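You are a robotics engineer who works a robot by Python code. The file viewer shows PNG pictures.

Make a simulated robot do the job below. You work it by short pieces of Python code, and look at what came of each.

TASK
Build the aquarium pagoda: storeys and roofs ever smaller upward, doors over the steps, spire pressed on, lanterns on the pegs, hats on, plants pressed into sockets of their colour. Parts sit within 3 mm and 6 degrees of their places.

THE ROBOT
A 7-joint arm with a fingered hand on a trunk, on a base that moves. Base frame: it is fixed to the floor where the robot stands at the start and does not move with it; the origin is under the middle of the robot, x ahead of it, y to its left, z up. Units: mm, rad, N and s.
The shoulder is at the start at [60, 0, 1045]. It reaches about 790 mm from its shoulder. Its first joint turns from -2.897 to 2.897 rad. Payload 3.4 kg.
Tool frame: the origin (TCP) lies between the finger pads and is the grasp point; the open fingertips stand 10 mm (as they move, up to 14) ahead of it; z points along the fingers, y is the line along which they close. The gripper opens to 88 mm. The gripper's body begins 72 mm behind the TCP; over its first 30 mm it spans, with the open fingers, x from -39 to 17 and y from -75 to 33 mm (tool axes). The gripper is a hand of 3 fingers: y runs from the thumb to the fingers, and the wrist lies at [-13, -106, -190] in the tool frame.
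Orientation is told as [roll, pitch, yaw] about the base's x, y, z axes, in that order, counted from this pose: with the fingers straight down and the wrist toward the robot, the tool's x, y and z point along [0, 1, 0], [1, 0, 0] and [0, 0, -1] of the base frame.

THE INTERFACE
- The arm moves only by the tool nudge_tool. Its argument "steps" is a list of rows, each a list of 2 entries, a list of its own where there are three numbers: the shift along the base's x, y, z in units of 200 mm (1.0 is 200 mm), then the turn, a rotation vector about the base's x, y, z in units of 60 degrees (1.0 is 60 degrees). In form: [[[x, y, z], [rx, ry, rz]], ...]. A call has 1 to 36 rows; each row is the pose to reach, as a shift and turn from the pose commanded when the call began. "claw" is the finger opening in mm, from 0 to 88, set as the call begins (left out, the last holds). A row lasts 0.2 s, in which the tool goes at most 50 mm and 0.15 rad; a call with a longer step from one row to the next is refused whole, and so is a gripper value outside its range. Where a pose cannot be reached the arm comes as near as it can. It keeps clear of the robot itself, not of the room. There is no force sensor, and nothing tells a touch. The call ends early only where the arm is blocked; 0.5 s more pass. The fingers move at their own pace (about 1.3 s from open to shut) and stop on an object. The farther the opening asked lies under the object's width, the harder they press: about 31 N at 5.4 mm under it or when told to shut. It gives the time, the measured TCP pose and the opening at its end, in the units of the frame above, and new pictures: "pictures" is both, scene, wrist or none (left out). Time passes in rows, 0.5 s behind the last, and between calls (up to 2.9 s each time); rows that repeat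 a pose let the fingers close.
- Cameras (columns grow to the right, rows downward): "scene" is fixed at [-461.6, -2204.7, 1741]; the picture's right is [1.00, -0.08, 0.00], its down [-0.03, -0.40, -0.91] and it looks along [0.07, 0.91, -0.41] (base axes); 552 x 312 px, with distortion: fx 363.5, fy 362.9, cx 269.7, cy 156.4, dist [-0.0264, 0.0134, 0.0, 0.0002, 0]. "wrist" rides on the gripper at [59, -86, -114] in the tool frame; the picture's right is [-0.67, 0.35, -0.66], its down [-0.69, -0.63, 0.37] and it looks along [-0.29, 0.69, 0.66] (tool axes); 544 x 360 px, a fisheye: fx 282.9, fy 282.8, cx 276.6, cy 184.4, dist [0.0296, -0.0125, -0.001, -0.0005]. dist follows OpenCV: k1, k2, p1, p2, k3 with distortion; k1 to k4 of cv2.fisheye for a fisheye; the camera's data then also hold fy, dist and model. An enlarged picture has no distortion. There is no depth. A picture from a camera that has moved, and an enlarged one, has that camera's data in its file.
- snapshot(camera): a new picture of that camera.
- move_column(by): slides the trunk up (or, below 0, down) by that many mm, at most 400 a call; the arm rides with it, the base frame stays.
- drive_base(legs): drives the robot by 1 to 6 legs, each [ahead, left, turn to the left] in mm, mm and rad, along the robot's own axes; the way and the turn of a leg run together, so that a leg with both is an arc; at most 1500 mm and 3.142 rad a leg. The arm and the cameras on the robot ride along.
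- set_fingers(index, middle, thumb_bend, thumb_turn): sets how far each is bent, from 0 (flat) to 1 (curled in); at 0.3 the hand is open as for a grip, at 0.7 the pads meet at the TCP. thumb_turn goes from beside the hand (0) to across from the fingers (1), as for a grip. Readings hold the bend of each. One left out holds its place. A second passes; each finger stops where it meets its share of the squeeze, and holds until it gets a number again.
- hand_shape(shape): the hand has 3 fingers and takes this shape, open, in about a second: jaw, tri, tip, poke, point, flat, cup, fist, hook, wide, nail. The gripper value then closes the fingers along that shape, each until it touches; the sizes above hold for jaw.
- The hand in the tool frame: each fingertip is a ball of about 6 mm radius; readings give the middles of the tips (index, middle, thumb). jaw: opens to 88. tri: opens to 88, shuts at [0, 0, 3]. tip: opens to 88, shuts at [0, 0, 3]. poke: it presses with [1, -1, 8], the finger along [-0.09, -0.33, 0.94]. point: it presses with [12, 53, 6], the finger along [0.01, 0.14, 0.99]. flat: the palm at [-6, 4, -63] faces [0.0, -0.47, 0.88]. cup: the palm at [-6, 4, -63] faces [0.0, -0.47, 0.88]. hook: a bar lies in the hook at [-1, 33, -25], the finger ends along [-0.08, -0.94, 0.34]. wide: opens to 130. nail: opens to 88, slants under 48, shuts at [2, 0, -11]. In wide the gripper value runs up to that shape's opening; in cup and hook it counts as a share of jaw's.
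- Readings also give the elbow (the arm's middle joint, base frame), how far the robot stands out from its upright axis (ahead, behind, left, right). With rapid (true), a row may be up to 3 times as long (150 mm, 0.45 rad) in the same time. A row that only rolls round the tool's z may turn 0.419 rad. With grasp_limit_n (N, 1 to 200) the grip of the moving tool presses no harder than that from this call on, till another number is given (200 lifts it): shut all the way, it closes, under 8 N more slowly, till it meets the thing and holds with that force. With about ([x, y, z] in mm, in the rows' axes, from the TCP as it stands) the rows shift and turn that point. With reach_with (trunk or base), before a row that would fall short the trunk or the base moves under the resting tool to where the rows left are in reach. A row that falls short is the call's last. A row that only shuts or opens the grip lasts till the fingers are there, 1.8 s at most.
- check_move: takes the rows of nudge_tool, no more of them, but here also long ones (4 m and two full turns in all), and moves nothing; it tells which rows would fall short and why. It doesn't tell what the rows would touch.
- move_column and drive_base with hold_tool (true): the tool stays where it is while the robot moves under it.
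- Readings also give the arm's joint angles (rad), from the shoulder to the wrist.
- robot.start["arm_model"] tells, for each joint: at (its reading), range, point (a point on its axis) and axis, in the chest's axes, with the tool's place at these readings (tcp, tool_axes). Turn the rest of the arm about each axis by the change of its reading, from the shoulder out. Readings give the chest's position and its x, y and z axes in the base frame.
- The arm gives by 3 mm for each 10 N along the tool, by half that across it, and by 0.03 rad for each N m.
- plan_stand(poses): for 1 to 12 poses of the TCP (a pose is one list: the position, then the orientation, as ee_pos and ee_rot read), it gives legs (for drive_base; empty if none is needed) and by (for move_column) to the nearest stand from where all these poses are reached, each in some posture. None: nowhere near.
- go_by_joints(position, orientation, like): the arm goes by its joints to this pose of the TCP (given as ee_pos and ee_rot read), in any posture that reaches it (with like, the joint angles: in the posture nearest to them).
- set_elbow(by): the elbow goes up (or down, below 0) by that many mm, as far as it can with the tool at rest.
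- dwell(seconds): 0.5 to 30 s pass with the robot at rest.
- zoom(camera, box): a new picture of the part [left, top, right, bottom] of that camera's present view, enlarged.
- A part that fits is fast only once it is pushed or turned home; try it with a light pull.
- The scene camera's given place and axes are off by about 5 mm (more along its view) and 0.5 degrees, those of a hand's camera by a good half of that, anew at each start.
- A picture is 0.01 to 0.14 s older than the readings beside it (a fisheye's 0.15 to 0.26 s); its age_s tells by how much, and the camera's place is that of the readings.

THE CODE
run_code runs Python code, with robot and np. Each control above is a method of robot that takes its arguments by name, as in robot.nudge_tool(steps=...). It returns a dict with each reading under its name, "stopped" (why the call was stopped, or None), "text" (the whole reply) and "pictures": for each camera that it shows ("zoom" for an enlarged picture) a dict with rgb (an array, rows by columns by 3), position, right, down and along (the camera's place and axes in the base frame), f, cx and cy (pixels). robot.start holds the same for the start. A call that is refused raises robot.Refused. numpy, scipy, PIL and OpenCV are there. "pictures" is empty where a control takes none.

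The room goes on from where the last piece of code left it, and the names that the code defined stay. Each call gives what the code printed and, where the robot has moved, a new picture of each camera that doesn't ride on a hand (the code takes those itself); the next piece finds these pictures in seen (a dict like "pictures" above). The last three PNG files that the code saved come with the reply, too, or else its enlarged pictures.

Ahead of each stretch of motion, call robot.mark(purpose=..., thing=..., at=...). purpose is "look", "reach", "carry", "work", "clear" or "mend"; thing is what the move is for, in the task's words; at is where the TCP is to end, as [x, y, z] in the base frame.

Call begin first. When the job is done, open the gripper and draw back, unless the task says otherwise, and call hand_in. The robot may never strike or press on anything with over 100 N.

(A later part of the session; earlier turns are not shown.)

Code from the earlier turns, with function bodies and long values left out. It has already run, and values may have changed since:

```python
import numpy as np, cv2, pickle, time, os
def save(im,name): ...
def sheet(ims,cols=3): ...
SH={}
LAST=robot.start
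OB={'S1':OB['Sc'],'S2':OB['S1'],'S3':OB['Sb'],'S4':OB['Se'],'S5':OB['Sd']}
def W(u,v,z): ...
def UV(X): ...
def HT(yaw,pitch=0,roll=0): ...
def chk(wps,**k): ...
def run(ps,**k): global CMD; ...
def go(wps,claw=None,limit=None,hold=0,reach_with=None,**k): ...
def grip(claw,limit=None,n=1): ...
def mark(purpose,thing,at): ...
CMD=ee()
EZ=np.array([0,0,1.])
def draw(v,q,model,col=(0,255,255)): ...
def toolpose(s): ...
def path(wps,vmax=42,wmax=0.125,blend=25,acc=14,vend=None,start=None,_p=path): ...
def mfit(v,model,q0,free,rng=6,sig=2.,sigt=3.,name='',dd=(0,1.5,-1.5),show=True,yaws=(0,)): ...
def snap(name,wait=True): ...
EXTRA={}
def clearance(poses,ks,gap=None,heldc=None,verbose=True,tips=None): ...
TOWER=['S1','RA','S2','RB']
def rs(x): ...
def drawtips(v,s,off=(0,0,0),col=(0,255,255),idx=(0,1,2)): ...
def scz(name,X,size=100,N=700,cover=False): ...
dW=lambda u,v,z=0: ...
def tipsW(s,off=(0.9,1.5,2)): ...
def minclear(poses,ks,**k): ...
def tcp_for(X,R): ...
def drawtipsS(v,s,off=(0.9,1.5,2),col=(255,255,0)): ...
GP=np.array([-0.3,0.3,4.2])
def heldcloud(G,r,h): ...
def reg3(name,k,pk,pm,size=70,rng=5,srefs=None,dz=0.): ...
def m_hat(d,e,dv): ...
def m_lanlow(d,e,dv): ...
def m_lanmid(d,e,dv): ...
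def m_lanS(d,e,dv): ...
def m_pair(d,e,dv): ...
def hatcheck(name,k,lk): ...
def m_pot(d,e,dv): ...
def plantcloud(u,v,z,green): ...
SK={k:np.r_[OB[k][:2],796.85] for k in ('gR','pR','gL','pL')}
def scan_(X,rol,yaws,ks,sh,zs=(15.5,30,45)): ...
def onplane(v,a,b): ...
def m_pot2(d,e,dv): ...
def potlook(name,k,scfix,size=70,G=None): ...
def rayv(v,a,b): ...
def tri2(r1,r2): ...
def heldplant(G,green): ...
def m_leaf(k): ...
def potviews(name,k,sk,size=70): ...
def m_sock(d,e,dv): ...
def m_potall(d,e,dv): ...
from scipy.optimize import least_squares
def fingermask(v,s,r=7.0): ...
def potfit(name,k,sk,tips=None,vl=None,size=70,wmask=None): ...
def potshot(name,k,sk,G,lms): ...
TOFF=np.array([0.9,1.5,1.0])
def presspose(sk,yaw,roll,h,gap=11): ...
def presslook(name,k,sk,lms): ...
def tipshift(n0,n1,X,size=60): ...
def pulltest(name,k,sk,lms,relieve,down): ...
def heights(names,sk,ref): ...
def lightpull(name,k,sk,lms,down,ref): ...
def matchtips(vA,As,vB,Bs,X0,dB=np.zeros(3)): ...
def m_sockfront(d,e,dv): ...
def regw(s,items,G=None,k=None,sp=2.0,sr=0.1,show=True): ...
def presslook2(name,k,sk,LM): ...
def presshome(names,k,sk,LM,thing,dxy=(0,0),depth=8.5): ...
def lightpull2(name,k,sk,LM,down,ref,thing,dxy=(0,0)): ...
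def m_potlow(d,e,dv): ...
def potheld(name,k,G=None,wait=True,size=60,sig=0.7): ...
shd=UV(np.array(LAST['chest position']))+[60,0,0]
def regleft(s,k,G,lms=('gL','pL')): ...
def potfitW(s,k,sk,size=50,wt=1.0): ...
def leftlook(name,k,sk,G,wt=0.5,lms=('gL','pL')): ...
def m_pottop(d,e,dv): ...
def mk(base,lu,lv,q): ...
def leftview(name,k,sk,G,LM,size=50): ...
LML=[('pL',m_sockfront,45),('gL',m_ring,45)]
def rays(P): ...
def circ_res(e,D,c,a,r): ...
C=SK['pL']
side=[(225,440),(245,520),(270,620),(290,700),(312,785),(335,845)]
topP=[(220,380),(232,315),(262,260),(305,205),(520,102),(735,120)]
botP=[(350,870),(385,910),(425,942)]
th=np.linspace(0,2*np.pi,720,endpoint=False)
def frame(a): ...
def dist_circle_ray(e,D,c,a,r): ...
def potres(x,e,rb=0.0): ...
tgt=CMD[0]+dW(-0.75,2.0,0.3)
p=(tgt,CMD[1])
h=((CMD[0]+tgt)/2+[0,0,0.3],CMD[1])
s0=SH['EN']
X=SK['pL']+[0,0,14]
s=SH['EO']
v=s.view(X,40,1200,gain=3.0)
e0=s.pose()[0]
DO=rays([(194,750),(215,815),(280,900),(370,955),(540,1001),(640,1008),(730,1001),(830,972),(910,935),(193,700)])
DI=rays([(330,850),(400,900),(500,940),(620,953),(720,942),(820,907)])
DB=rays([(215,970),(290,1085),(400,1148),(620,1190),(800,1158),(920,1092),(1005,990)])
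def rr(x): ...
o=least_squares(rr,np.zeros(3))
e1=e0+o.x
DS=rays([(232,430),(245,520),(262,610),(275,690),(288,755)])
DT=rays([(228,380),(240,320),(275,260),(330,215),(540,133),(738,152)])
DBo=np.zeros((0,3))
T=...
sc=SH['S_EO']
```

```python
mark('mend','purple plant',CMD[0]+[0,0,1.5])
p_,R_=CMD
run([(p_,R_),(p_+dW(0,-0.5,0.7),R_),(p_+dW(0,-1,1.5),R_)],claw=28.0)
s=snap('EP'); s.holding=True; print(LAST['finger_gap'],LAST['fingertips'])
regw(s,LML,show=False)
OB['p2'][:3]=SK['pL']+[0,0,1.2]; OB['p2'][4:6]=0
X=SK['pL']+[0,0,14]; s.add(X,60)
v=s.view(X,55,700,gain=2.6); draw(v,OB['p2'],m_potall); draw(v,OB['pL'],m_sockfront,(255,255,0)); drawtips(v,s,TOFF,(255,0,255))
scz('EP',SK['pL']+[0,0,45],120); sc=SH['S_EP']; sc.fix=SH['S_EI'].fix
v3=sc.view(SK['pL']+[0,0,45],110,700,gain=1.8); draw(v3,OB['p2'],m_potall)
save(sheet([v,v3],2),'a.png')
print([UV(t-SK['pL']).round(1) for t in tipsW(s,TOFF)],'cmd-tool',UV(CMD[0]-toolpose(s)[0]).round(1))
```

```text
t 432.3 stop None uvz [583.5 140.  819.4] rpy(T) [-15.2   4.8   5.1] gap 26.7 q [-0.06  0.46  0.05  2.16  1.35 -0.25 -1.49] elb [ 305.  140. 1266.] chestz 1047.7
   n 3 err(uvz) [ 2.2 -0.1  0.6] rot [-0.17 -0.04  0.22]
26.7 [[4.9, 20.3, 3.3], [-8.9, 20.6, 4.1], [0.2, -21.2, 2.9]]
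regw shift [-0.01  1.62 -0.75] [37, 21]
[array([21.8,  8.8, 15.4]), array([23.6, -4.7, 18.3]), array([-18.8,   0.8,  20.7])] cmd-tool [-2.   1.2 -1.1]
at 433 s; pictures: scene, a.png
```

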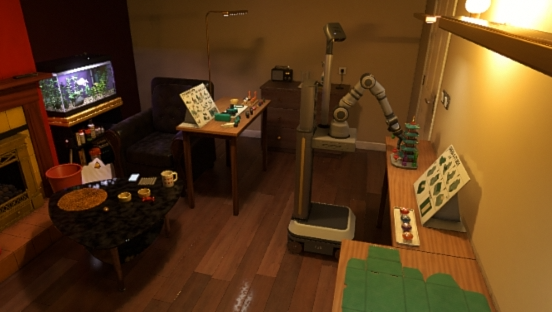

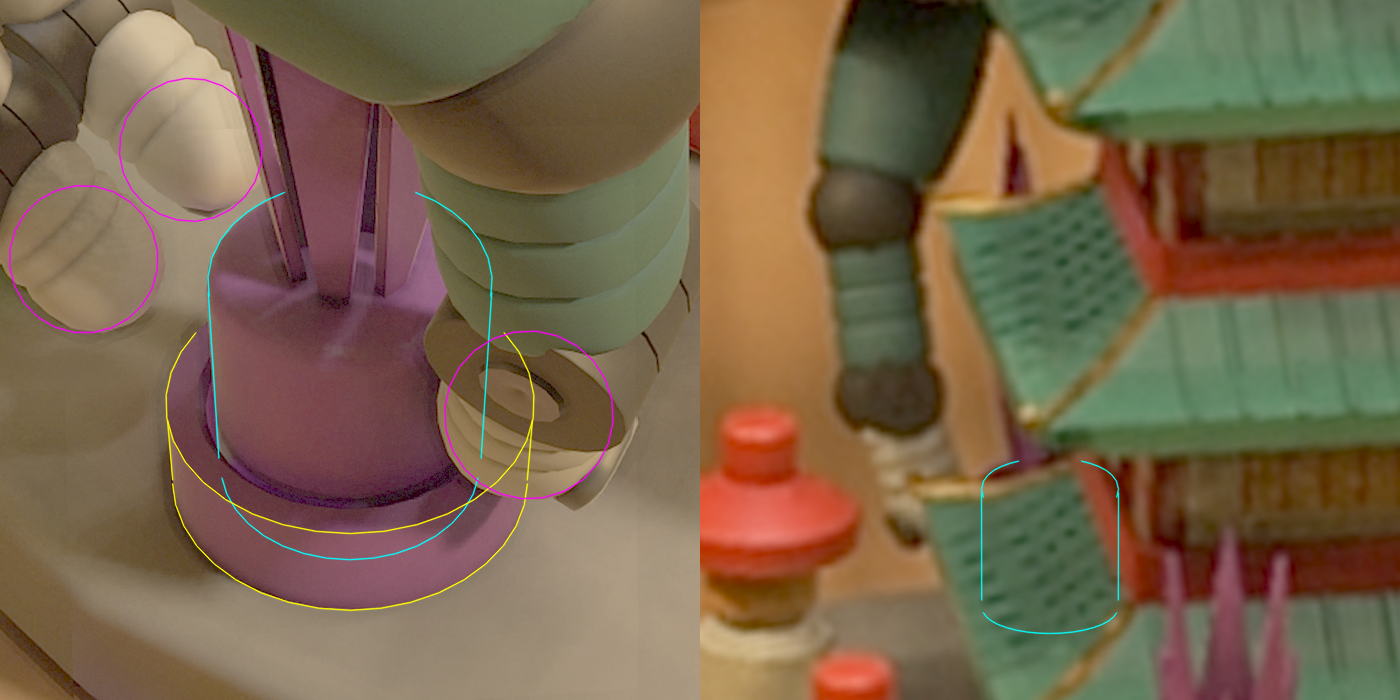

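```python
DOFF=dW(-0.9,1.2,-0.8)
pp,Rp,pit=presspose('pL',5,-31,22+1.3+5.5+2)
print(UV(pp).round(1),pit)
ks=TOWER+['l1','l2','tip']
mid=((CMD[0]+pp+DOFF)/2+[0,0,2],HT(5,(pit+4.8)/2,-22))
print(minclear([mid,(pp,Rp)],ks,gap=27), minclear([(pp,Rp),(pp-[0,0,11],Rp)],ks,gap=11))
print(chk([mid,(pp+DOFF,Rp)]) )
for nm,(p,R) in (('now',toolpose(s)),('mid',(mid[0]-DOFF,mid[1])),('end',(pp,Rp))):
    print(nm,[UV(p+R@(np.array(t)+TOFF)-SK['pL']).round(1) for t in LAST['fingertips']])
```

```text
[580.7 135.4 832.6] 8.0
(22.6, 'RA', 'finger') (21.9, 'RA', 'finger')
7 rows: every row is in reach
fingertips at the last pose, as now bent (base frame): [[613.0, -69.0, 830.0], [609.0, -81.0, 836.0], [572.0, -63.0, 827.0]]
{'stopped': None, 'text': 'every row is in reach\nfingertips at the last pose, as now bent (base frame): [[613.0, -69.0, 830.0], [609.0, -81.0, 836.0], [572.0, -63.0, 827.0]]', 'every row is in reach': '', 'fingertips at the last pose, as now bent (base frame)': [[613.0, -69.0, 830.0], [609.0, -81.0, 836.0], [572.0, -63.0, 827.0]], 'pictures': {}}
now [array([21.8,  8.8, 15.4]), array([23.6, -4.7, 18.3]), array([-18.8,   0.8,  20.7])]
mid [array([21.1,  6.4, 27.5]), array([22.1, -6.7, 32. ]), array([-19.8,  -1.4,  25. ])]
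end [array([20.6,  3.7, 32.1]), array([21. , -8.6, 38.5]), array([-20.4,  -3.8,  29.1])]
at 433 s; pictures: scene
```

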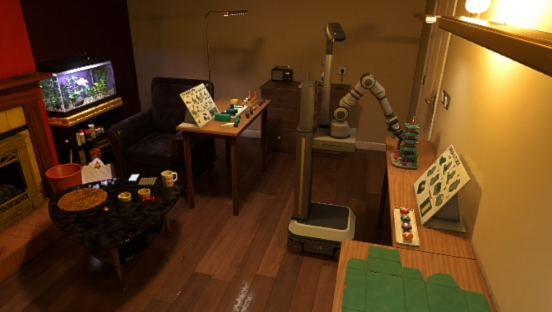

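```python
mark('work','purple plant',pp+DOFF)
go([mid,(pp+DOFF,Rp)],vmax=60)
grip(11,10)
def presslookL(name,k,sk,LM,h=1.2,show=True):
    s=snap(name); s.holding=True; print(LAST['finger_gap'],LAST['fingertips'])
    regw(s,LM,show=False); OB[k][:3]=SK[sk]+[0,0,h]; OB[k][4:6]=0
    X=SK[sk]+[0,0,16]; s.add(X,62); s.add(SK[sk]+[0,0,100 if k[0]=='g' else 70],70)
    v=s.view(X,55,700,gain=2.6); draw(v,OB[k],m_potall); draw(v,OB[sk],m_sockfront,(255,255,0)); drawtips(v,s,TOFF,(255,0,255))
    scz(name,SK[sk]+[0,0,55],130); sc=SH['S_'+name]; sc.fix=SH['S_EI'].fix
    v3=sc.view(SK[sk]+[0,0,55],120,700,gain=1.8); draw(v3,OB[k],m_potall); drawtipsS(v3,s,TOFF)
    if show: save(sheet([v,v3],2),'a.png')
    for t in tipsW(s,TOFF): d=UV(t-SK[sk]); print(d.round(1),'r %.1f'%np.hypot(d[0],d[1]))
    print('give',UV(np.array(LAST['ee_pos'])-CMD[0]).round(1),'tool-cmd',UV(toolpose(s)[0]-CMD[0]).round(1)); return s
s=presslookL('EQ','p2','pL',LML)
```

```text
t 434.6 stop None uvz [581.2 134.7 832.4] rpy(T) [-30.9  -7.9   5.2] gap 26.7 q [-0.11  0.49  0.16  2.29  0.99 -0.74 -1.12] elb [ 312.  151. 1263.] chestz 1047.7
   n 8 err(uvz) [ 1.4 -1.9  0.6] rot [0.05 0.1  0.18]
t 435.7 stop None uvz [581.3 134.8 832.5] rpy(T) [-31.1  -7.8   5.1] gap 10.7 q [-0.11  0.49  0.16  2.29  0.99 -0.74 -1.13] elb [ 312.  151. 1263.] chestz 1047.7
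   n 1 err(uvz) [ 1.5 -1.8  0.7] rot [-0.07  0.2   0.11]
   tips [[5.4, 12.3, 2.8], [-9.6, 11.9, 3.0], [-0.3, -12.4, 3.0]] bend [0.65, 0.64, 0.65, 1.0]
10.3 [[5.4, 12.3, 2.8], [-9.6, 11.9, 3.0], [-0.3, -12.4, 3.0]]
regw shift [1.91 3.05 0.26] [45, 16]
[12.4  3.9 31.7] r 13.0
[11.9 -9.2 39.1] r 15.0
[-12.   -3.   30.8] r 12.3
give [ 1.5 -1.8  0.7] tool-cmd [ 0.6 -0.8  1.2]
at 436 s; pictures: scene, a.png
```

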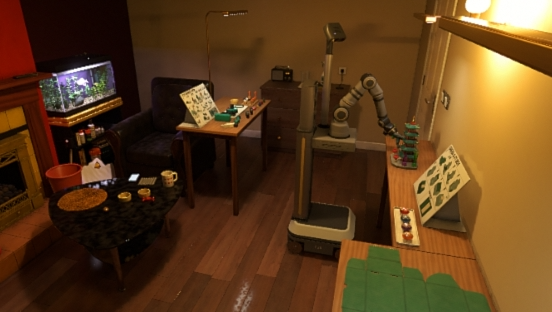

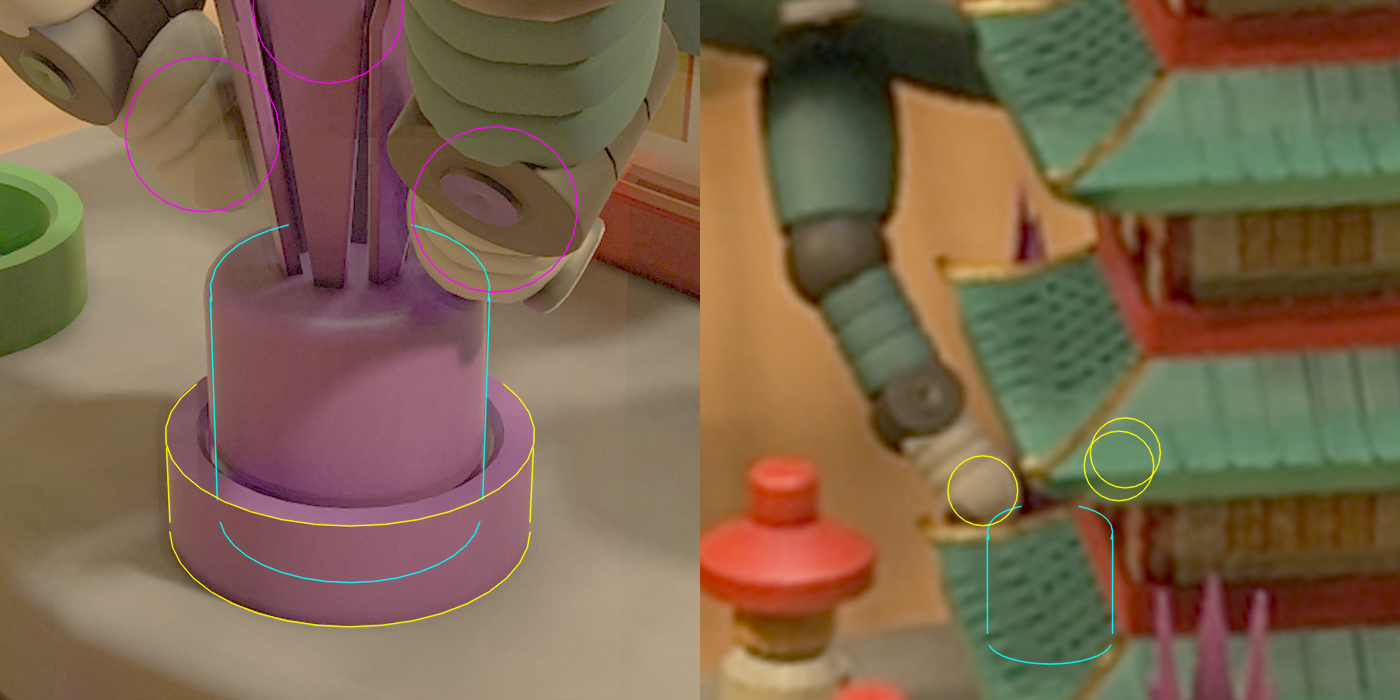

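```python
names=[n for n in SH if not n.startswith('S_')]
for n in names[-34:]:
    s_=SH[n]
    if hasattr(s_,'rd'): print(n,s_.rd['finger_gap'],s_.rd['fingertips'],UV(np.array(s_.rd['ee_pos'])).round(1),'cmd',UV(s_.cmd[0]).round(1) if hasattr(s_,'cmd') else None)
```

```text
DM 16.3 [[5.3, 14.0, 3.6], [-9.3, 13.4, 3.9], [-0.3, -16.5, 2.1]] [644.6 -40.6 820.2] cmd [647.1 -38.9 819.3]
DN 26.9 [[4.3, 19.4, 3.5], [-9.1, 19.2, 4.1], [0.2, -19.4, 2.9]] [644.6 -40.6 820. ] cmd [647.1 -38.9 819.3]
DO 11.1 [[5.3, 8.9, 1.2], [-9.9, 9.9, 3.1], [0.6, -11.0, 2.5]] [642.9 -35.8 831.4] cmd [644.9 -35.8 831.7]
DP 9.3 [[4.5, 12.6, 3.5], [-9.0, 10.1, 2.6], [2.3, -10.9, 3.1]] [644.  -37.1 830.1] cmd [644.9 -36.2 822.7]
DQa 18.4 [[5.0, 15.4, 3.7], [-8.6, 15.7, 3.4], [1.3, -15.8, 2.7]] [642.  -37.3 820. ] cmd [644.9 -36.2 818.2]
DQb 17.6 [[5.0, 15.4, 3.7], [-8.6, 15.7, 3.4], [1.3, -15.8, 2.7]] [643.8 -37.7 821.2] cmd [644.9 -36.2 820.8]
DR 11.5 [[5.4, 11.8, 2.9], [-9.3, 11.0, 3.4], [1.0, -11.1, 2.5]] [642.8 -36.9 832.2] cmd [644.9 -35.8 831.7]
DS 12.6 [[5.1, 9.7, 2.6], [-9.0, 12.2, 3.4], [2.0, -9.5, 1.7]] [641.2 -38.4 829.3] cmd [644.3 -36.2 823.2]
DT 31.1 [[5.0, 21.3, 3.4], [-9.4, 20.4, 3.0], [-0.4, -22.0, 2.3]] [642.2 -37.4 832.5] cmd [644.3 -36.2 832.2]
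DUa 17.3 [[5.2, 15.5, 4.0], [-9.3, 15.3, 3.3], [0.0, -16.4, 2.9]] [642.8 -37.8 821.4] cmd [644.3 -36.2 820.9]
DUb 18.8 [[5.2, 15.5, 4.0], [-9.3, 15.3, 3.3], [0.1, -16.3, 2.5]] [641.9 -37.9 822.7] cmd [644.3 -36.2 822.9]
DV 36.7 [[5.4, 25.0, 2.9], [-9.4, 23.3, 3.4], [-0.1, -24.9, 1.5]] [ 569.2 -534.4  821.6] cmd [ 570.2 -532.3  821.2]
DW 36.7 [[5.4, 25.0, 2.9], [-9.4, 23.3, 3.4], [-0.1, -24.9, 1.5]] [ 569.9 -521.2  797.1] cmd [ 572.7 -518.6  797.8]
DX 18.2 [[5.0, 12.9, 3.0], [-8.2, 13.0, 2.6], [-0.3, -17.2, 1.9]] [ 569.9 -521.3  797.1] cmd [ 572.7 -518.6  797.8]
DY 14.2 [[5.3, 13.2, 4.5], [-8.2, 13.0, 2.6], [0.2, -17.9, 3.3]] [586.5 -41.4 828.6] cmd [588.7 -40.5 829.7]
DZ 14.2 [[5.3, 13.2, 4.5], [-8.2, 13.0, 2.6], [0.2, -17.9, 3.3]] [585.5 -42.3 822.9] cmd [587.7 -41.3 823.3]
EA 10.5 [[5.8, 6.8, 1.3], [-9.3, 9.9, 2.7], [0.1, -12.1, 2.1]] [585.1 -39.4 832.4] cmd [587.7 -37.8 832.2]
EB 10.6 [[5.3, 8.8, 3.6], [-8.7, 10.1, 3.1], [1.5, -11.5, 1.3]] [585.8 -40.6 830.8] cmd [588.  -38.  823.7]
EC 26.9 [[4.1, 20.1, 2.8], [-8.8, 19.9, 2.8], [-0.2, -21.3, 3.3]] [586.3 -39.4 832.1] cmd [588.  -38.  831.7]
EDa 19.6 [[4.6, 15.0, 3.0], [-9.1, 15.1, 3.1], [-0.1, -16.1, 1.9]] [585.4 -38.1 821.2] cmd [587.4 -37.8 820.5]
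EDb 17.4 [[4.6, 15.0, 3.0], [-9.1, 15.1, 3.1], [-0.5, -16.2, 3.2]] [586.  -39.1 822.3] cmd [587.4 -37.8 822.5]
EE 34.6 [[4.9, 23.8, 3.3], [-8.4, 23.6, 2.5], [0.8, -24.4, 1.9]] [ 690.9 -198.5  819.6] cmd [ 694.  -196.4  819.8]
EF 34.6 [[4.9, 23.8, 3.3], [-8.4, 23.6, 2.5], [0.8, -24.4, 1.9]] [ 702.9 -208.   798.2] cmd [ 703.5 -206.   798.6]
EG 18.2 [[5.3, 13.9, 3.4], [-10.6, 15.3, 3.0], [0.2, -15.9, 2.6]] [ 700.9 -207.5  797.5] cmd [ 703.8 -206.6  797.2]
EH 16.1 [[4.3, 14.5, 3.7], [-9.4, 13.9, 4.7], [0.4, -16.8, 2.7]] [459.4 236.5 890.2] cmd [459.4 236.5 890.2]
EI 16.1 [[4.3, 14.5, 3.7], [-9.4, 13.9, 4.7], [0.4, -16.8, 2.7]] [581.3 143.1 835.7] cmd [580.4 144.  834.5]
EJ 16.1 [[4.3, 14.5, 3.7], [-9.4, 13.9, 4.7], [0.4, -16.8, 2.7]] [582.2 139.6 824.8] cmd [581.  140.6 824.4]
EK 16.6 [[5.6, 13.3, 2.8], [-9.0, 14.7, 2.7], [-0.4, -18.7, 2.4]] [581.3 138.3 817.4] cmd [581.3 140.  817.6]
EL 16.7 [[5.6, 13.3, 2.8], [-9.0, 14.7, 2.7], [-0.4, -18.7, 2.4]] [581.7 137.  821. ] cmd [582.4 137.8 819.6]
EM 16.7 [[5.6, 13.3, 2.8], [-9.0, 14.7, 2.7], [-0.4, -18.7, 2.4]] [583.  136.8 819. ] cmd [582.1 139.1 817. ]
EN 16.7 [[5.6, 13.3, 2.8], [-9.0, 14.7, 2.7], [-0.4, -18.7, 2.4]] [583.  136.8 819. ] cmd [582.1 139.1 817. ]
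EO 16.6 [[5.0, 13.8, 3.3], [-9.0, 14.7, 2.7], [-0.4, -18.7, 2.4]] [581.5 139.6 817.3] cmd [581.4 141.1 817.3]
EP 26.7 [[4.9, 20.3, 3.3], [-8.9, 20.6, 4.1], [0.2, -21.2, 2.9]] [583.6 140.1 819.5] cmd [581.4 140.1 818.8]
EQ 10.3 [[5.4, 12.3, 2.8], [-9.6, 11.9, 3.0], [-0.3, -12.4, 3.0]] [581.3 134.8 832.5] cmd [579.8 136.6 831.8]
at 436 s; pictures: none, as the robot has not moved
```

```python
p_,R_=CMD; depth=9.2
mark('work','purple plant',p_-[0,0,depth])
run([(p_+dW(-0.4,-0.3,-d*depth/8.5),R_) for d in (2,4,5.8,7.3,8.5)])
s=presslookL('ER','p2','pL',LML,h=0.0)
import shutil; shutil.copy('a.png','b.png')
p_,R_=CMD
run([(p_+[0,0,d],R_) for d in (3,6,8.5)])
grip(28)
s=presslookL('ES','p2','pL',LML,h=0.0)
def cmpL(names,k,sk,size=40):
    ims=[]
    q=OB[k].copy(); q[:3]=SK[sk]; q[4:6]=0
    for n in names:
        v=SH[n].view(SK[sk]+[0,0,14],size,660,gain=2.6); draw(v,q,m_potall); draw(v,OB[sk],m_sockfront,(255,255,0)); ims.append(v)
    save(sheet(ims,2),'c.png')
cmpL(['EQ','ES'],'p2','pL')
```

```text
t 437.8 stop None uvz [581.2 135.5 827.5] rpy(T) [-31.2  -8.1   5.2] gap 12.8 q [-0.11  0.52  0.16  2.28  0.97 -0.76 -1.1 ] elb [ 317.  154. 1262.] chestz 1049.0
   n 5 err(uvz) [ 1.8 -0.8  4.9] rot [-0.15 -0.15  0.15]
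12.5 [[4.9, 9.5, 3.5], [-9.0, 8.6, 1.6], [-2.6, -10.7, 1.9]]
regw shift [ 3.17  6.5  -3.87] [21, 23]
[10.5  4.4 24.9] r 11.4
[ 9.2 -6.3 33.9] r 11.1
[-9.8 -2.6 27.5] r 10.1
give [ 1.9 -0.9  5. ] tool-cmd [1.8 1.3 4.5]
t 439.5 stop None uvz [580.  135.8 831.2] rpy(T) [-30.9  -7.9   5.1] gap 8.4 q [-0.11  0.5   0.16  2.29  0.98 -0.75 -1.12] elb [ 316.  153. 1262.] chestz 1048.2
   n 3 err(uvz) [ 0.7 -0.5  0.1] rot [0.11 0.1  0.14]
t 440.8 stop None uvz [579.8 134.9 831.7] rpy(T) [-30.9  -7.8   5.1] gap 25.5 q [-0.11  0.49  0.16  2.29  0.99 -0.74 -1.12] elb [ 316.  153. 1262.] chestz 1048.3
   n 1 err(uvz) [ 0.5 -1.4  0.6] rot [0.05 0.16 0.13]
   tips [[4.9, 20.5, 3.0], [-9.7, 20.3, 2.9], [-0.2, -19.2, 3.0]] bend [0.57, 0.57, 0.6, 1.0]
25.6 [[4.9, 20.5, 3.0], [-9.7, 20.3, 2.9], [-0.2, -19.2, 3.0]]
regw shift [ 3.06  4.28 -5.51] [23, 24]
[20.5  4.5 30.5] r 21.0
[20.3 -7.7 38.6] r 21.7
[-18.7  -3.2  28. ] r 18.9
give [ 0.5 -1.4  0.6] tool-cmd [ 1.1  0.  -0.2]
at 441 s; pictures: scene, b.png, a.png, c.png
```

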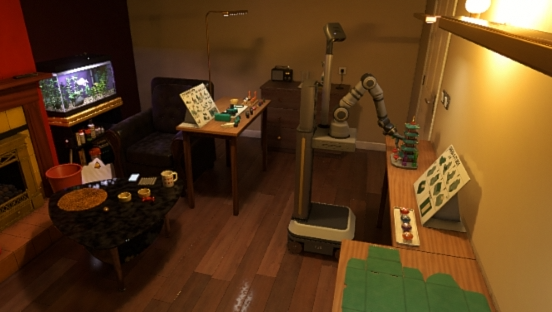

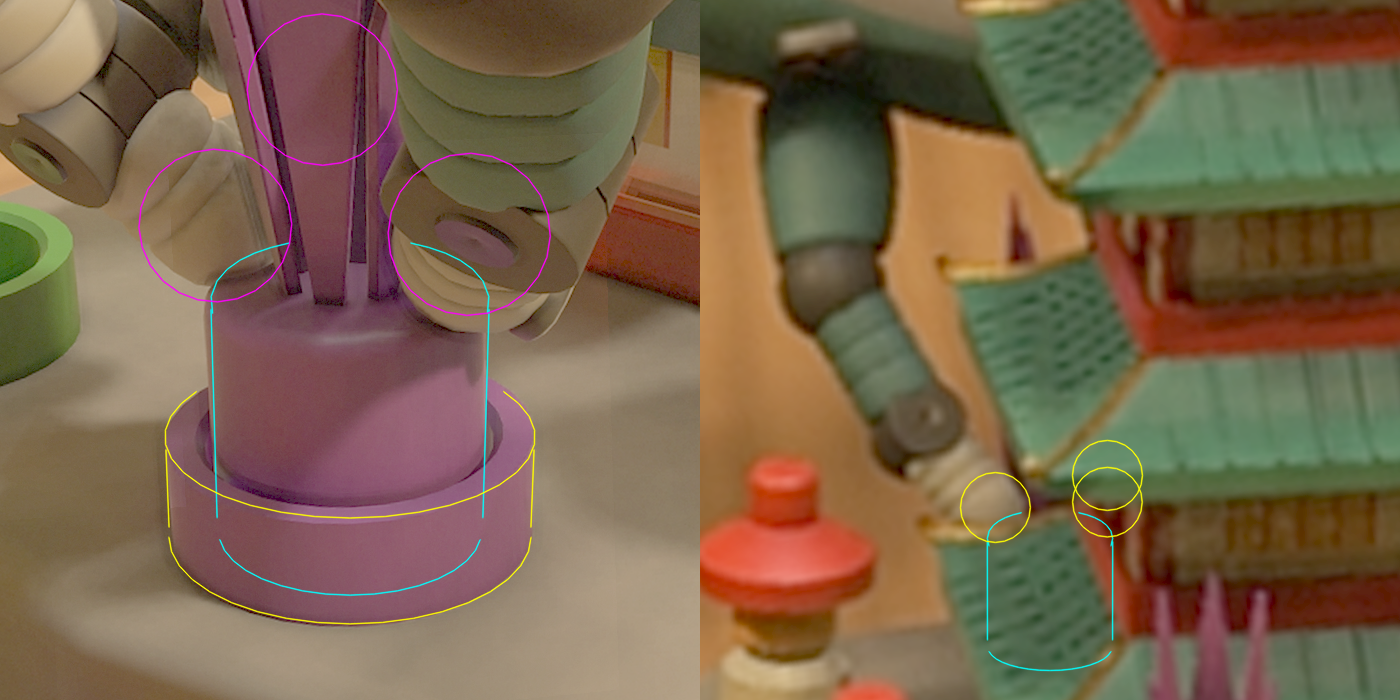

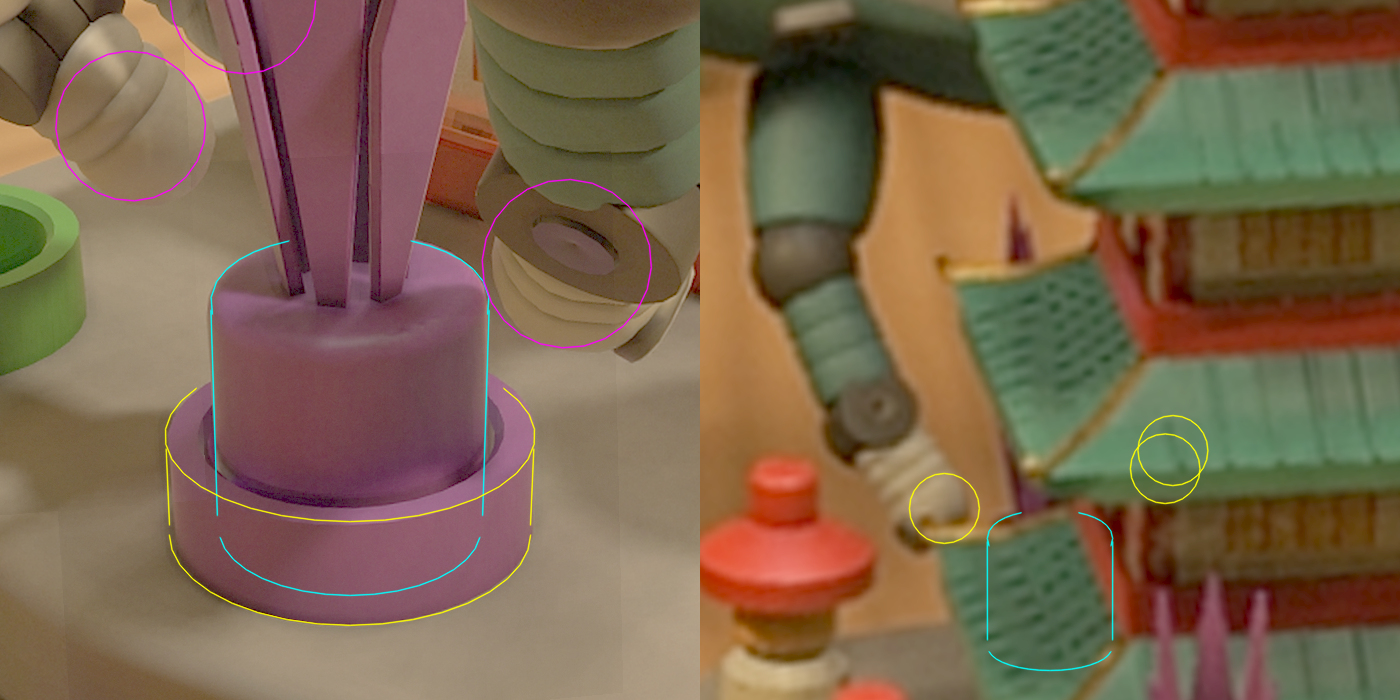

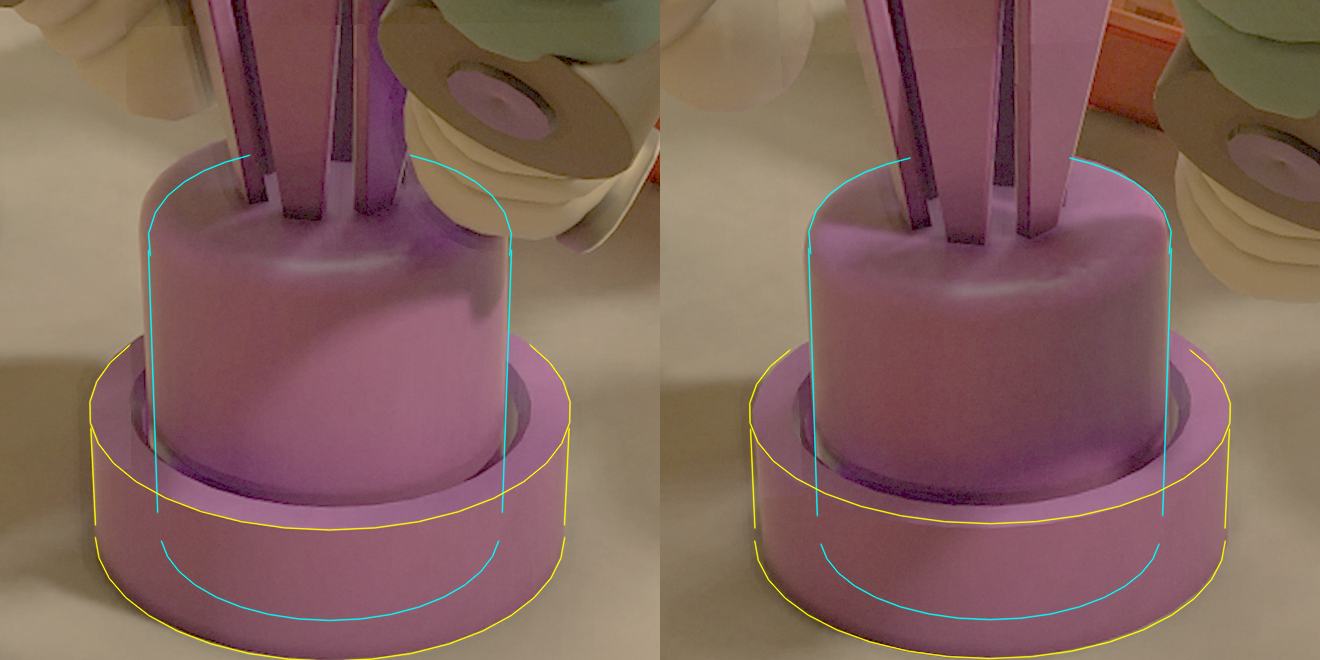

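```python
p_,R_=CMD; down=12.2
mark('work','purple plant',p_-[0,0,down-2])
run([(p_+dW(0,0,-down)*f,R_) for f in (0.25,0.65,1)])
grip(18,1)
s0=presslookL('ETa','p2','pL',[('pL',m_sockfront,45)],h=0.0,show=False)
p_,R_=CMD
run([(p_+[0,0,d],R_) for d in (1,2)])
s1=presslookL('ETb','p2','pL',[('pL',m_sockfront,45)],h=0.0,show=False)
cmpL(['ETa','ETb'],'p2','pL')
ims=[]
for n in ['EQ','ES','ETa','ETb']:
    sc=SH['S_'+n]; ims.append(sc.view(SK['pL']+[0,0,80],40,350,gain=1.8))
save(sheet(ims,4),'b.png')
```

```text
t 442.4 stop None uvz [579.8 134.7 819.3] rpy(T) [-30.9  -7.8   5.1] gap 25.6 q [-0.11  0.54  0.16  2.28  0.95 -0.77 -1.08] elb [ 321.  153. 1252.] chestz 1048.3
   n 3 err(uvz) [ 0.4 -1.6  0.4] rot [0.05 0.16 0.13]
t 443.3 stop None uvz [577.4 135.6 818. ] rpy(T) [-30.9  -7.8   5.1] gap 16.9 q [-0.11  0.54  0.16  2.28  0.95 -0.77 -1.08] elb [ 323.  155. 1255.] chestz 1048.3
   n 1 err(uvz) [-1.9 -0.7 -0.9] rot [0.05 0.16 0.13]
   tips [[5.9, 16.2, 4.3], [-9.3, 15.3, 4.1], [0.4, -15.6, 2.9]] bend [0.6, 0.61, 0.62, 1.0]
19.3 [[5.2, 15.5, 3.4], [-9.2, 15.4, 2.5], [0.5, -16.6, 2.0]]
regw shift [ -2.31   4.43 -12.85] [21]
[14.8  4.4 18.1] r 15.4
[14.3 -6.9 27.1] r 15.9
[-17.   -2.   16.4] r 17.1
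give [-1.7 -0.7 -1. ] tool-cmd [0.1 0.3 0.2]
t 444.6 stop None uvz [578.6 134.8 820.5] rpy(T) [-30.9  -7.8   5.1] gap 20.7 q [-0.11  0.54  0.16  2.28  0.95 -0.76 -1.08] elb [ 321.  154. 1258.] chestz 1048.3
   n 2 err(uvz) [-0.8 -1.5 -0.4] rot [0.05 0.16 0.13]
20.4 [[5.2, 15.5, 3.4], [-9.2, 15.4, 2.5], [0.5, -16.6, 2.0]]
regw shift [-0.33  0.68 -0.68] [38]
[15.2  3.2 19.3] r 15.6
[15.1 -8.7 27.5] r 17.4
[-16.6  -3.   18.4] r 16.9
give [-0.7 -1.5 -0.2] tool-cmd [ 0.7 -1.2 -0.2]
at 445 s; pictures: scene, c.png, b.png
```

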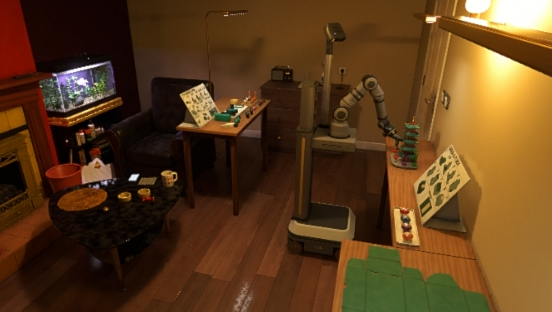

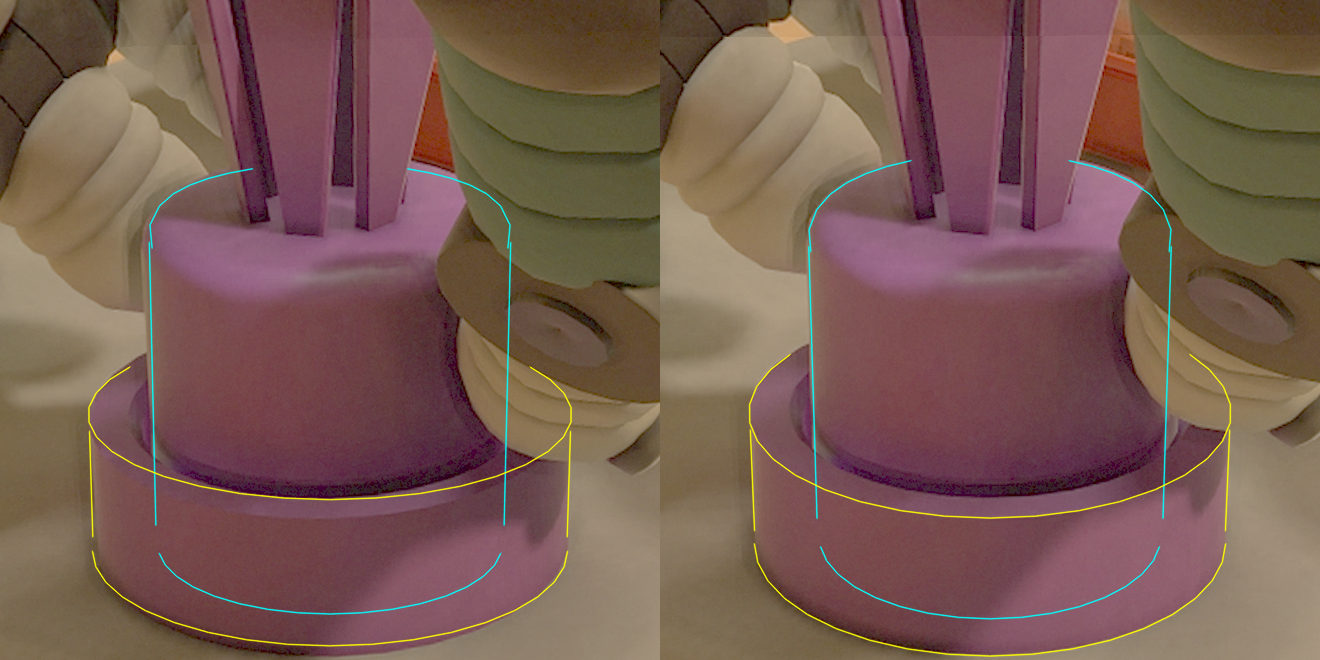

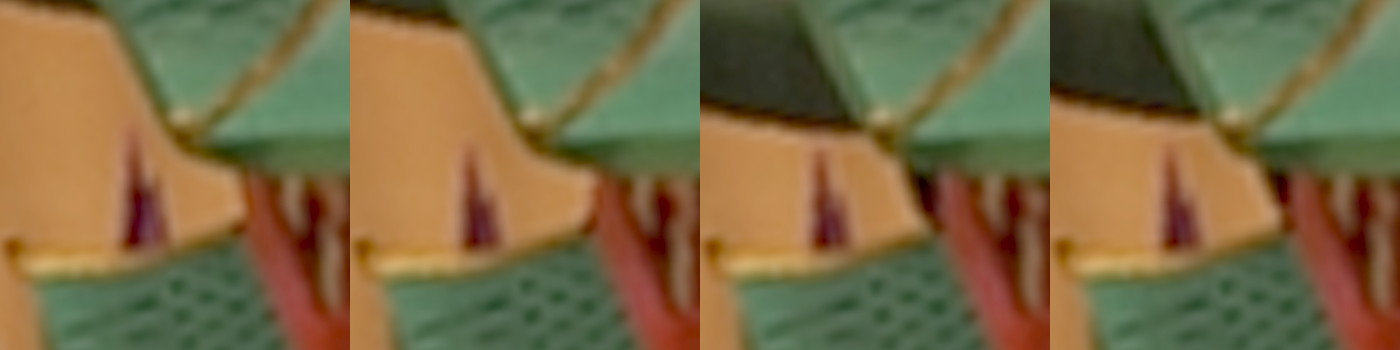

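```python
print(UV(OB['g2'][:3]),OB['g2'][3:],shd)
X=OB['g2'][:3]+[0,0,50]
v=scz('EU',X,260); sc=SH['S_EU']; sc.fix=SH['S_EI'].fix; v=sc.view(X,240,700,gain=1.8); draw(v,OB['g2'],m_potall)
ims=[v]
for n in SH:
    s_=SH[n]
    if n.startswith('S_'): continue
    try:
        p,R=s_.pose(); d=R.T@(X-p) if True else None
    except Exception as e: continue
print({k:(UV(np.mean(EXTRA[k],0)).round() if isinstance(EXTRA[k],np.ndarray) else type(EXTRA[k])) for k in EXTRA})
save(sheet(ims,2),'a.png')
```

```text
[545.  490.  779.4] [ 0.   0.   0.  10.8 21.9  1.6] [ 160.08  132.3  1049.1 ]
{'board': array([ 706., -472.,  878.]), 'gplant': array([ 593., -290.,  846.]), 'pplantB': array([ 709., -214.,  831.]), 'pplantF': array([ 574., -517.,  831.]), 'eggs': array([ 552., -712.,  813.]), 'hat1': array([ 641., -112.,  791.]), 'gplantL': array([546., 490., 846.]), 'peg': array([ 610.,   48., 1052.]), 'tip': array([ 610.,   47., 1069.]), 'l1': array([537.,  -5., 824.]), 'l2': array([534.,  98., 824.]), 'g1': array([ 591., -292.,  841.]), 'p1': array([ 570., -517.,  825.]), 'p2': array([ 703., -211.,  825.]), 'g2': array([546., 490., 841.]), 'in_gR': array([646., -39., 859.]), 'in_pR': array([588., -41., 842.]), 'in_gL': array([641., 138., 859.]), 'in_pL': array([583., 136., 842.]), 'tray': array([ 551., -711.,  790.])}
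at 445 s; pictures: a.png
```

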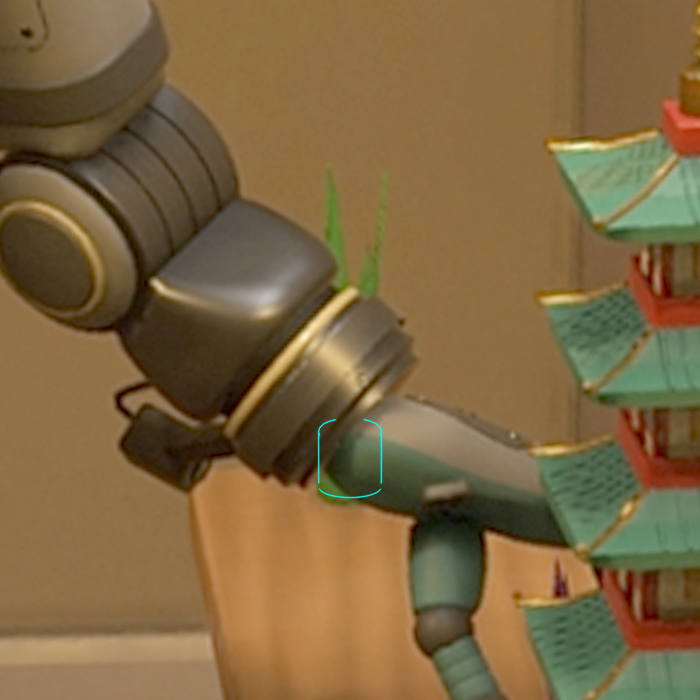

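```python
ims=[]
for n in ['S_CL','S_BZ']:
    sc=SH[n]; f0=sc.fix; sc.fix=SH['S_EI'].fix
    v=sc.view(OB['g2'][:3]+[0,0,15],70,700,gain=1.6); draw(v,OB['g2'],m_potall); ims.append(v); sc.fix=f0
save(sheet(ims,2),'a.png')
ims=[]
for n in ['EH','EI','ETb']:
    s_=SH[n]
    try:
        v=s_.view(OB['g2'][:3]+[0,0,40],200,450,gain=1.6); draw(v,OB['g2'],m_potall); ims.append(v)
    except Exception as e: print(n,e)
save(sheet(ims,3),'b.png')
```

```text
at 445 s; pictures: a.png, b.png
```

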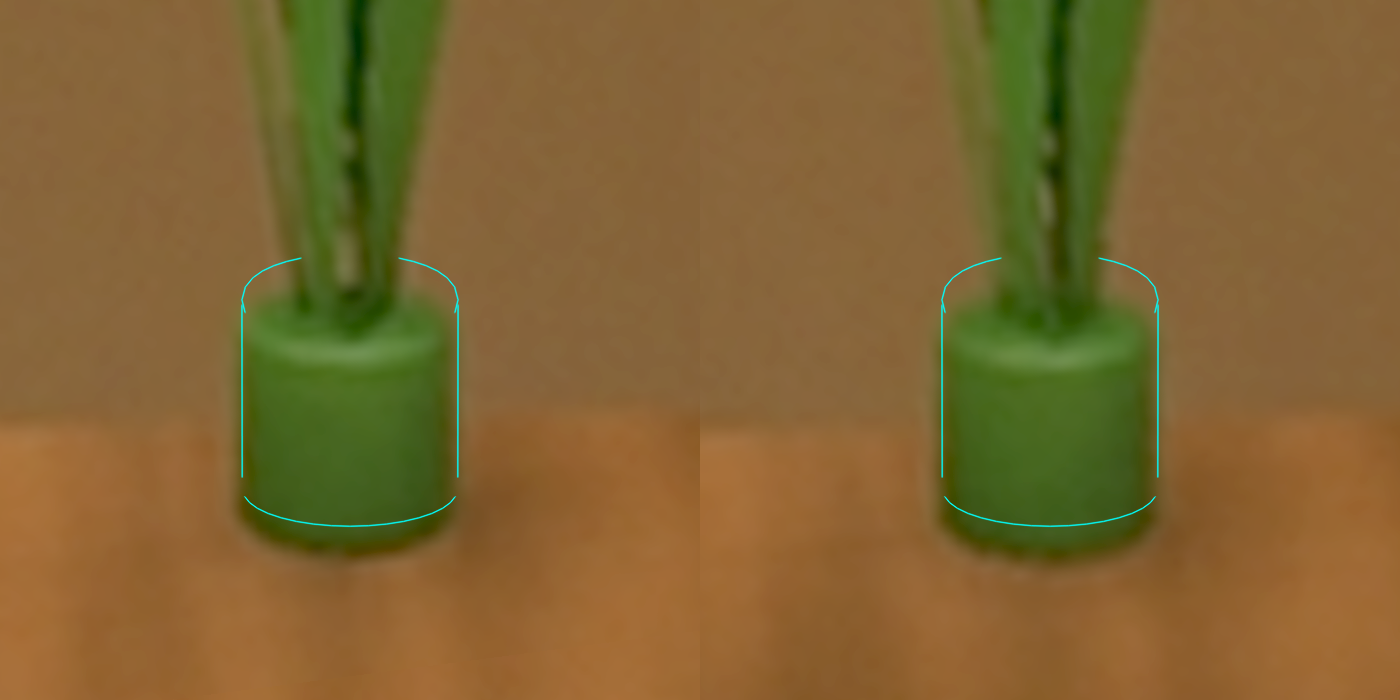

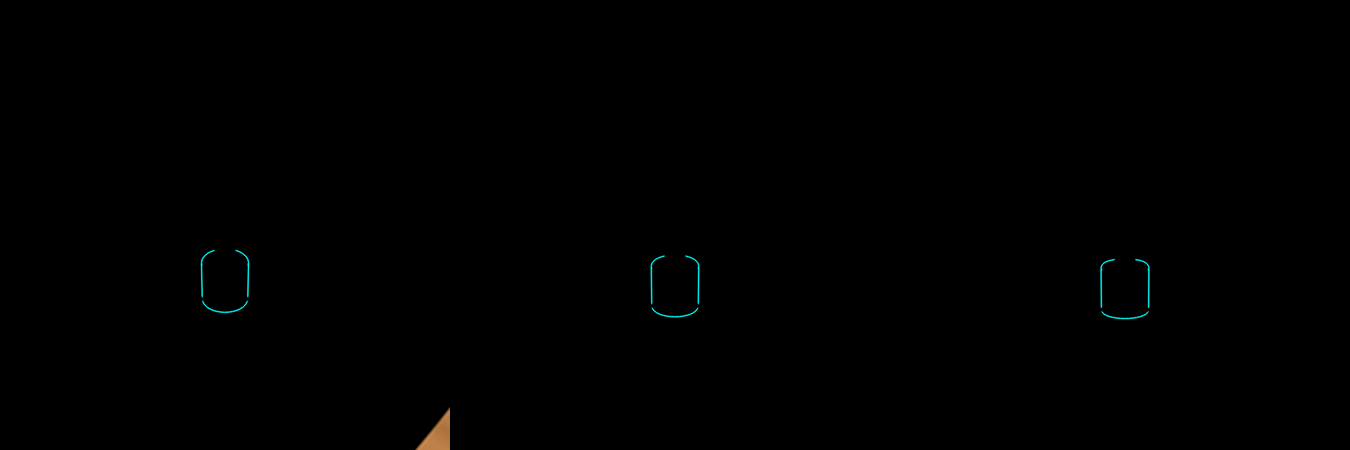

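```python
sc=SH['S_CL']; f0=sc.fix; sc.fix=SH['S_EI'].fix
v=sc.view(OB['g2'][:3]+[0,0,15],70,700,gain=1.6); v.mask=np.zeros((700,700),bool)
q=OB['g2'].copy(); q[:3]=W(544.5,481,779.4)
q=mfit(v,m_potall,q,[0,1],rng=3,sig=3,name='g2'); print(UV(q[:3])); draw(v,q,m_potall); save(sheet([v],1),'a.png'); sc.fix=f0
OB['g2']=q; gu,gv,_=UV(q[:3]); EXTRA['g2']=plantcloud(gu,gv,779.4,True)
print('GP',GP)
p_,R_=CMD
for yaw in (45,60,75):
    Rg=HT(yaw,0,-40); pg=tcp_for(q[:3]+[0,0,16],Rg)
    w1=(p_-45*R_[:,2],R_)
    w2=(W(490,300,865),HT(yaw*0.5+3,-3,-38))
    w3=(pg-70*Rg[:,2]+dW(-8,-22,-5),HT(yaw-3,0,-40))
    w4=(pg-30*Rg[:,2],Rg)
    ps=path([w1,w2,w3,w4])
    print(yaw,len(ps),clearance(ps,TOWER+['l1','l2','g2'],gap=36,verbose=False))
    print('   pL',minclear(ps[1:],['in_pL'],gap=36),'final',clearance([(pg-d*Rg[:,2],Rg) for d in (30,20,10,0)],['g2'],gap=36,verbose=False))
    r=chk([w1,w2,w3,w4,(pg,Rg)])
    print('   wrist',np.linalg.norm(UV(pg+Rg@[-13,-106,-190])-shd).round())
```

```text
g2 uvz [544.07 481.99 779.4 ] yawT 19.50 [0. 0.]  inl 13/44 med 0.26
[544.07 481.99 779.4 ]
GP [-0.3  0.3  4.2]
45 14 {'S1': (53.1, 'finger', 0), 'RA': (30.4, 'finger', 0), 'S2': (55.9, 'finger', 0), 'RB': (48.1, 'finger', 0), 'S3': (76.8, 'finger', 0), 'RD': (65.9, 'palm', 0), 'S4': (98.5, 'palm', 0), 'RC': (85.1, 'flange', 0), 'S5': (122.8, 'flange', 0), 'RT': (113.8, 'flange', 0), 'l1': (124.1, 'finger', 0), 'l2': (24.4, 'finger', 0), 'g2': (-3.3, 'finger', 9), 'wall': (194.8, 'finger', 0), 'table': (30.4, 'finger', 13)}
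   pL (3.5, 'in_pL', 'finger') final {'g2': (7.5, 'finger', 3), 'wall': (242.0, 'finger', 3), 'table': (7.4, 'finger', 3)}
14 rows: every row is in reach
fingertips at the last pose, as now bent (base frame): [[686.0, 282.0, 793.0], [690.0, 272.0, 802.0], [658.0, 266.0, 797.0]]
   wrist 433.0
60 14 {'S1': (53.2, 'finger', 0), 'RA': (30.5, 'finger', 0), 'S2': (56.0, 'finger', 0), 'RB': (48.1, 'finger', 0), 'S3': (76.8, 'finger', 0), 'RD': (66.0, 'palm', 0), 'S4': (98.6, 'palm', 0), 'RC': (85.1, 'flange', 0), 'S5': (122.9, 'flange', 0), 'RT': (113.7, 'flange', 0), 'l1': (124.2, 'finger', 0), 'l2': (24.4, 'finger', 0), 'g2': (9.3, 'finger', 10), 'wall': (194.8, 'finger', 0), 'table': (30.4, 'finger', 13)}
   pL (3.7, 'in_pL', 'finger') final {'g2': (7.5, 'finger', 3), 'wall': (247.0, 'finger', 3), 'table': (7.4, 'finger', 3)}
15 rows: every row is in reach
fingertips at the last pose, as now bent (base frame): [[683.0, 285.0, 793.0], [689.0, 276.0, 802.0], [660.0, 262.0, 797.0]]
   wrist 403.0
75 15 {'S1': (53.3, 'finger', 0), 'RA': (30.6, 'finger', 0), 'S2': (56.1, 'finger', 0), 'RB': (48.1, 'finger', 0), 'S3': (76.8, 'finger', 0), 'RD': (66.0, 'palm', 0), 'S4': (98.6, 'palm', 0), 'RC': (85.2, 'flange', 0), 'S5': (122.9, 'flange', 0), 'RT': (113.7, 'flange', 0), 'l1': (124.3, 'finger', 0), 'l2': (24.5, 'finger', 0), 'g2': (11.6, 'finger', 12), 'wall': (194.8, 'finger', 0), 'table': (30.4, 'finger', 14)}
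   pL (3.7, 'in_pL', 'finger') final {'g2': (7.5, 'finger', 3), 'wall': (252.1, 'finger', 3), 'table': (7.4, 'finger', 3)}
16 rows: every row is in reach
fingertips at the last pose, as now bent (base frame): [[679.0, 287.0, 793.0], [687.0, 280.0, 802.0], [663.0, 259.0, 797.0]]
   wrist 382.0
at 445 s; pictures: scene, a.png
```

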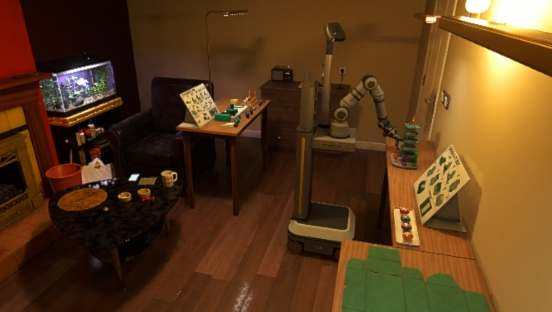

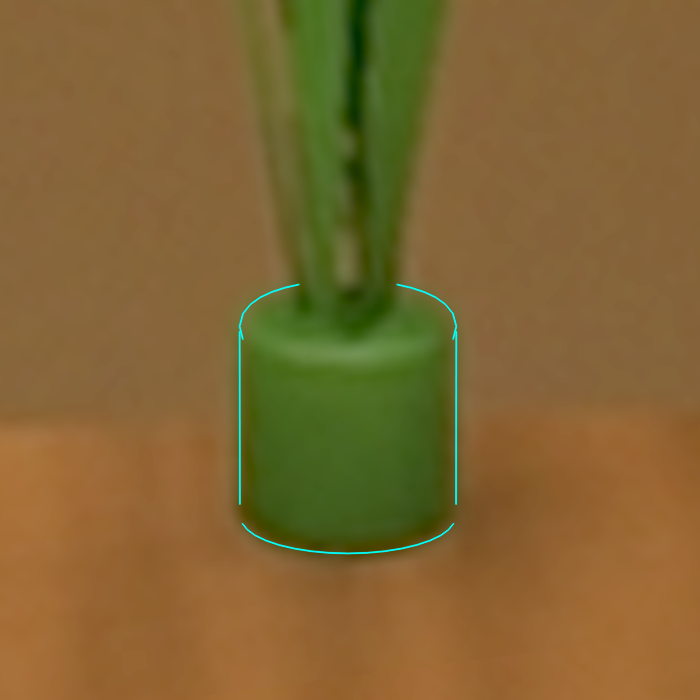

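```python
yaw=70; Rg=HT(yaw,0,-40); pg=tcp_for(OB['g2'][:3]+[0,0,16],Rg)
p_,R_=CMD
w1=(p_-45*R_[:,2],R_)
w2=(W(480,290,862),HT(38,-3,-38))
w3=(pg-85*Rg[:,2]+dW(-8,-28,-10),HT(yaw-4,0,-40))
w4=(pg-40*Rg[:,2],Rg)
ps=path([w1,w2,w3,w4]); print(len(ps),minclear(ps,TOWER+['l1','l2'],gap=40),clearance(ps,['g2'],gap=40,verbose=False),minclear(ps[1:],['in_pL'],gap=40))
print([UV(p).round() for p,R in ps])
```

```text
15 (23.3, 'l2', 'finger') {'g2': (15.3, 'finger', 12), 'wall': (193.6, 'finger', 0), 'table': (38.1, 'finger', 14)} (4.5, 'in_pL', 'finger')
[array([577., 143., 832.]), array([571., 158., 852.]), array([554., 185., 860.]), array([536., 210., 860.]), array([519., 235., 861.]), array([501., 260., 861.]), array([485., 286., 862.]), array([480., 324., 860.]), array([481., 363., 859.]), array([481., 402., 857.]), array([482., 441., 855.]), array([489., 473., 849.]), array([505., 485., 838.]), array([515., 490., 831.]), array([517., 492., 829.])]
at 445 s; pictures: none, as the robot has not moved
```

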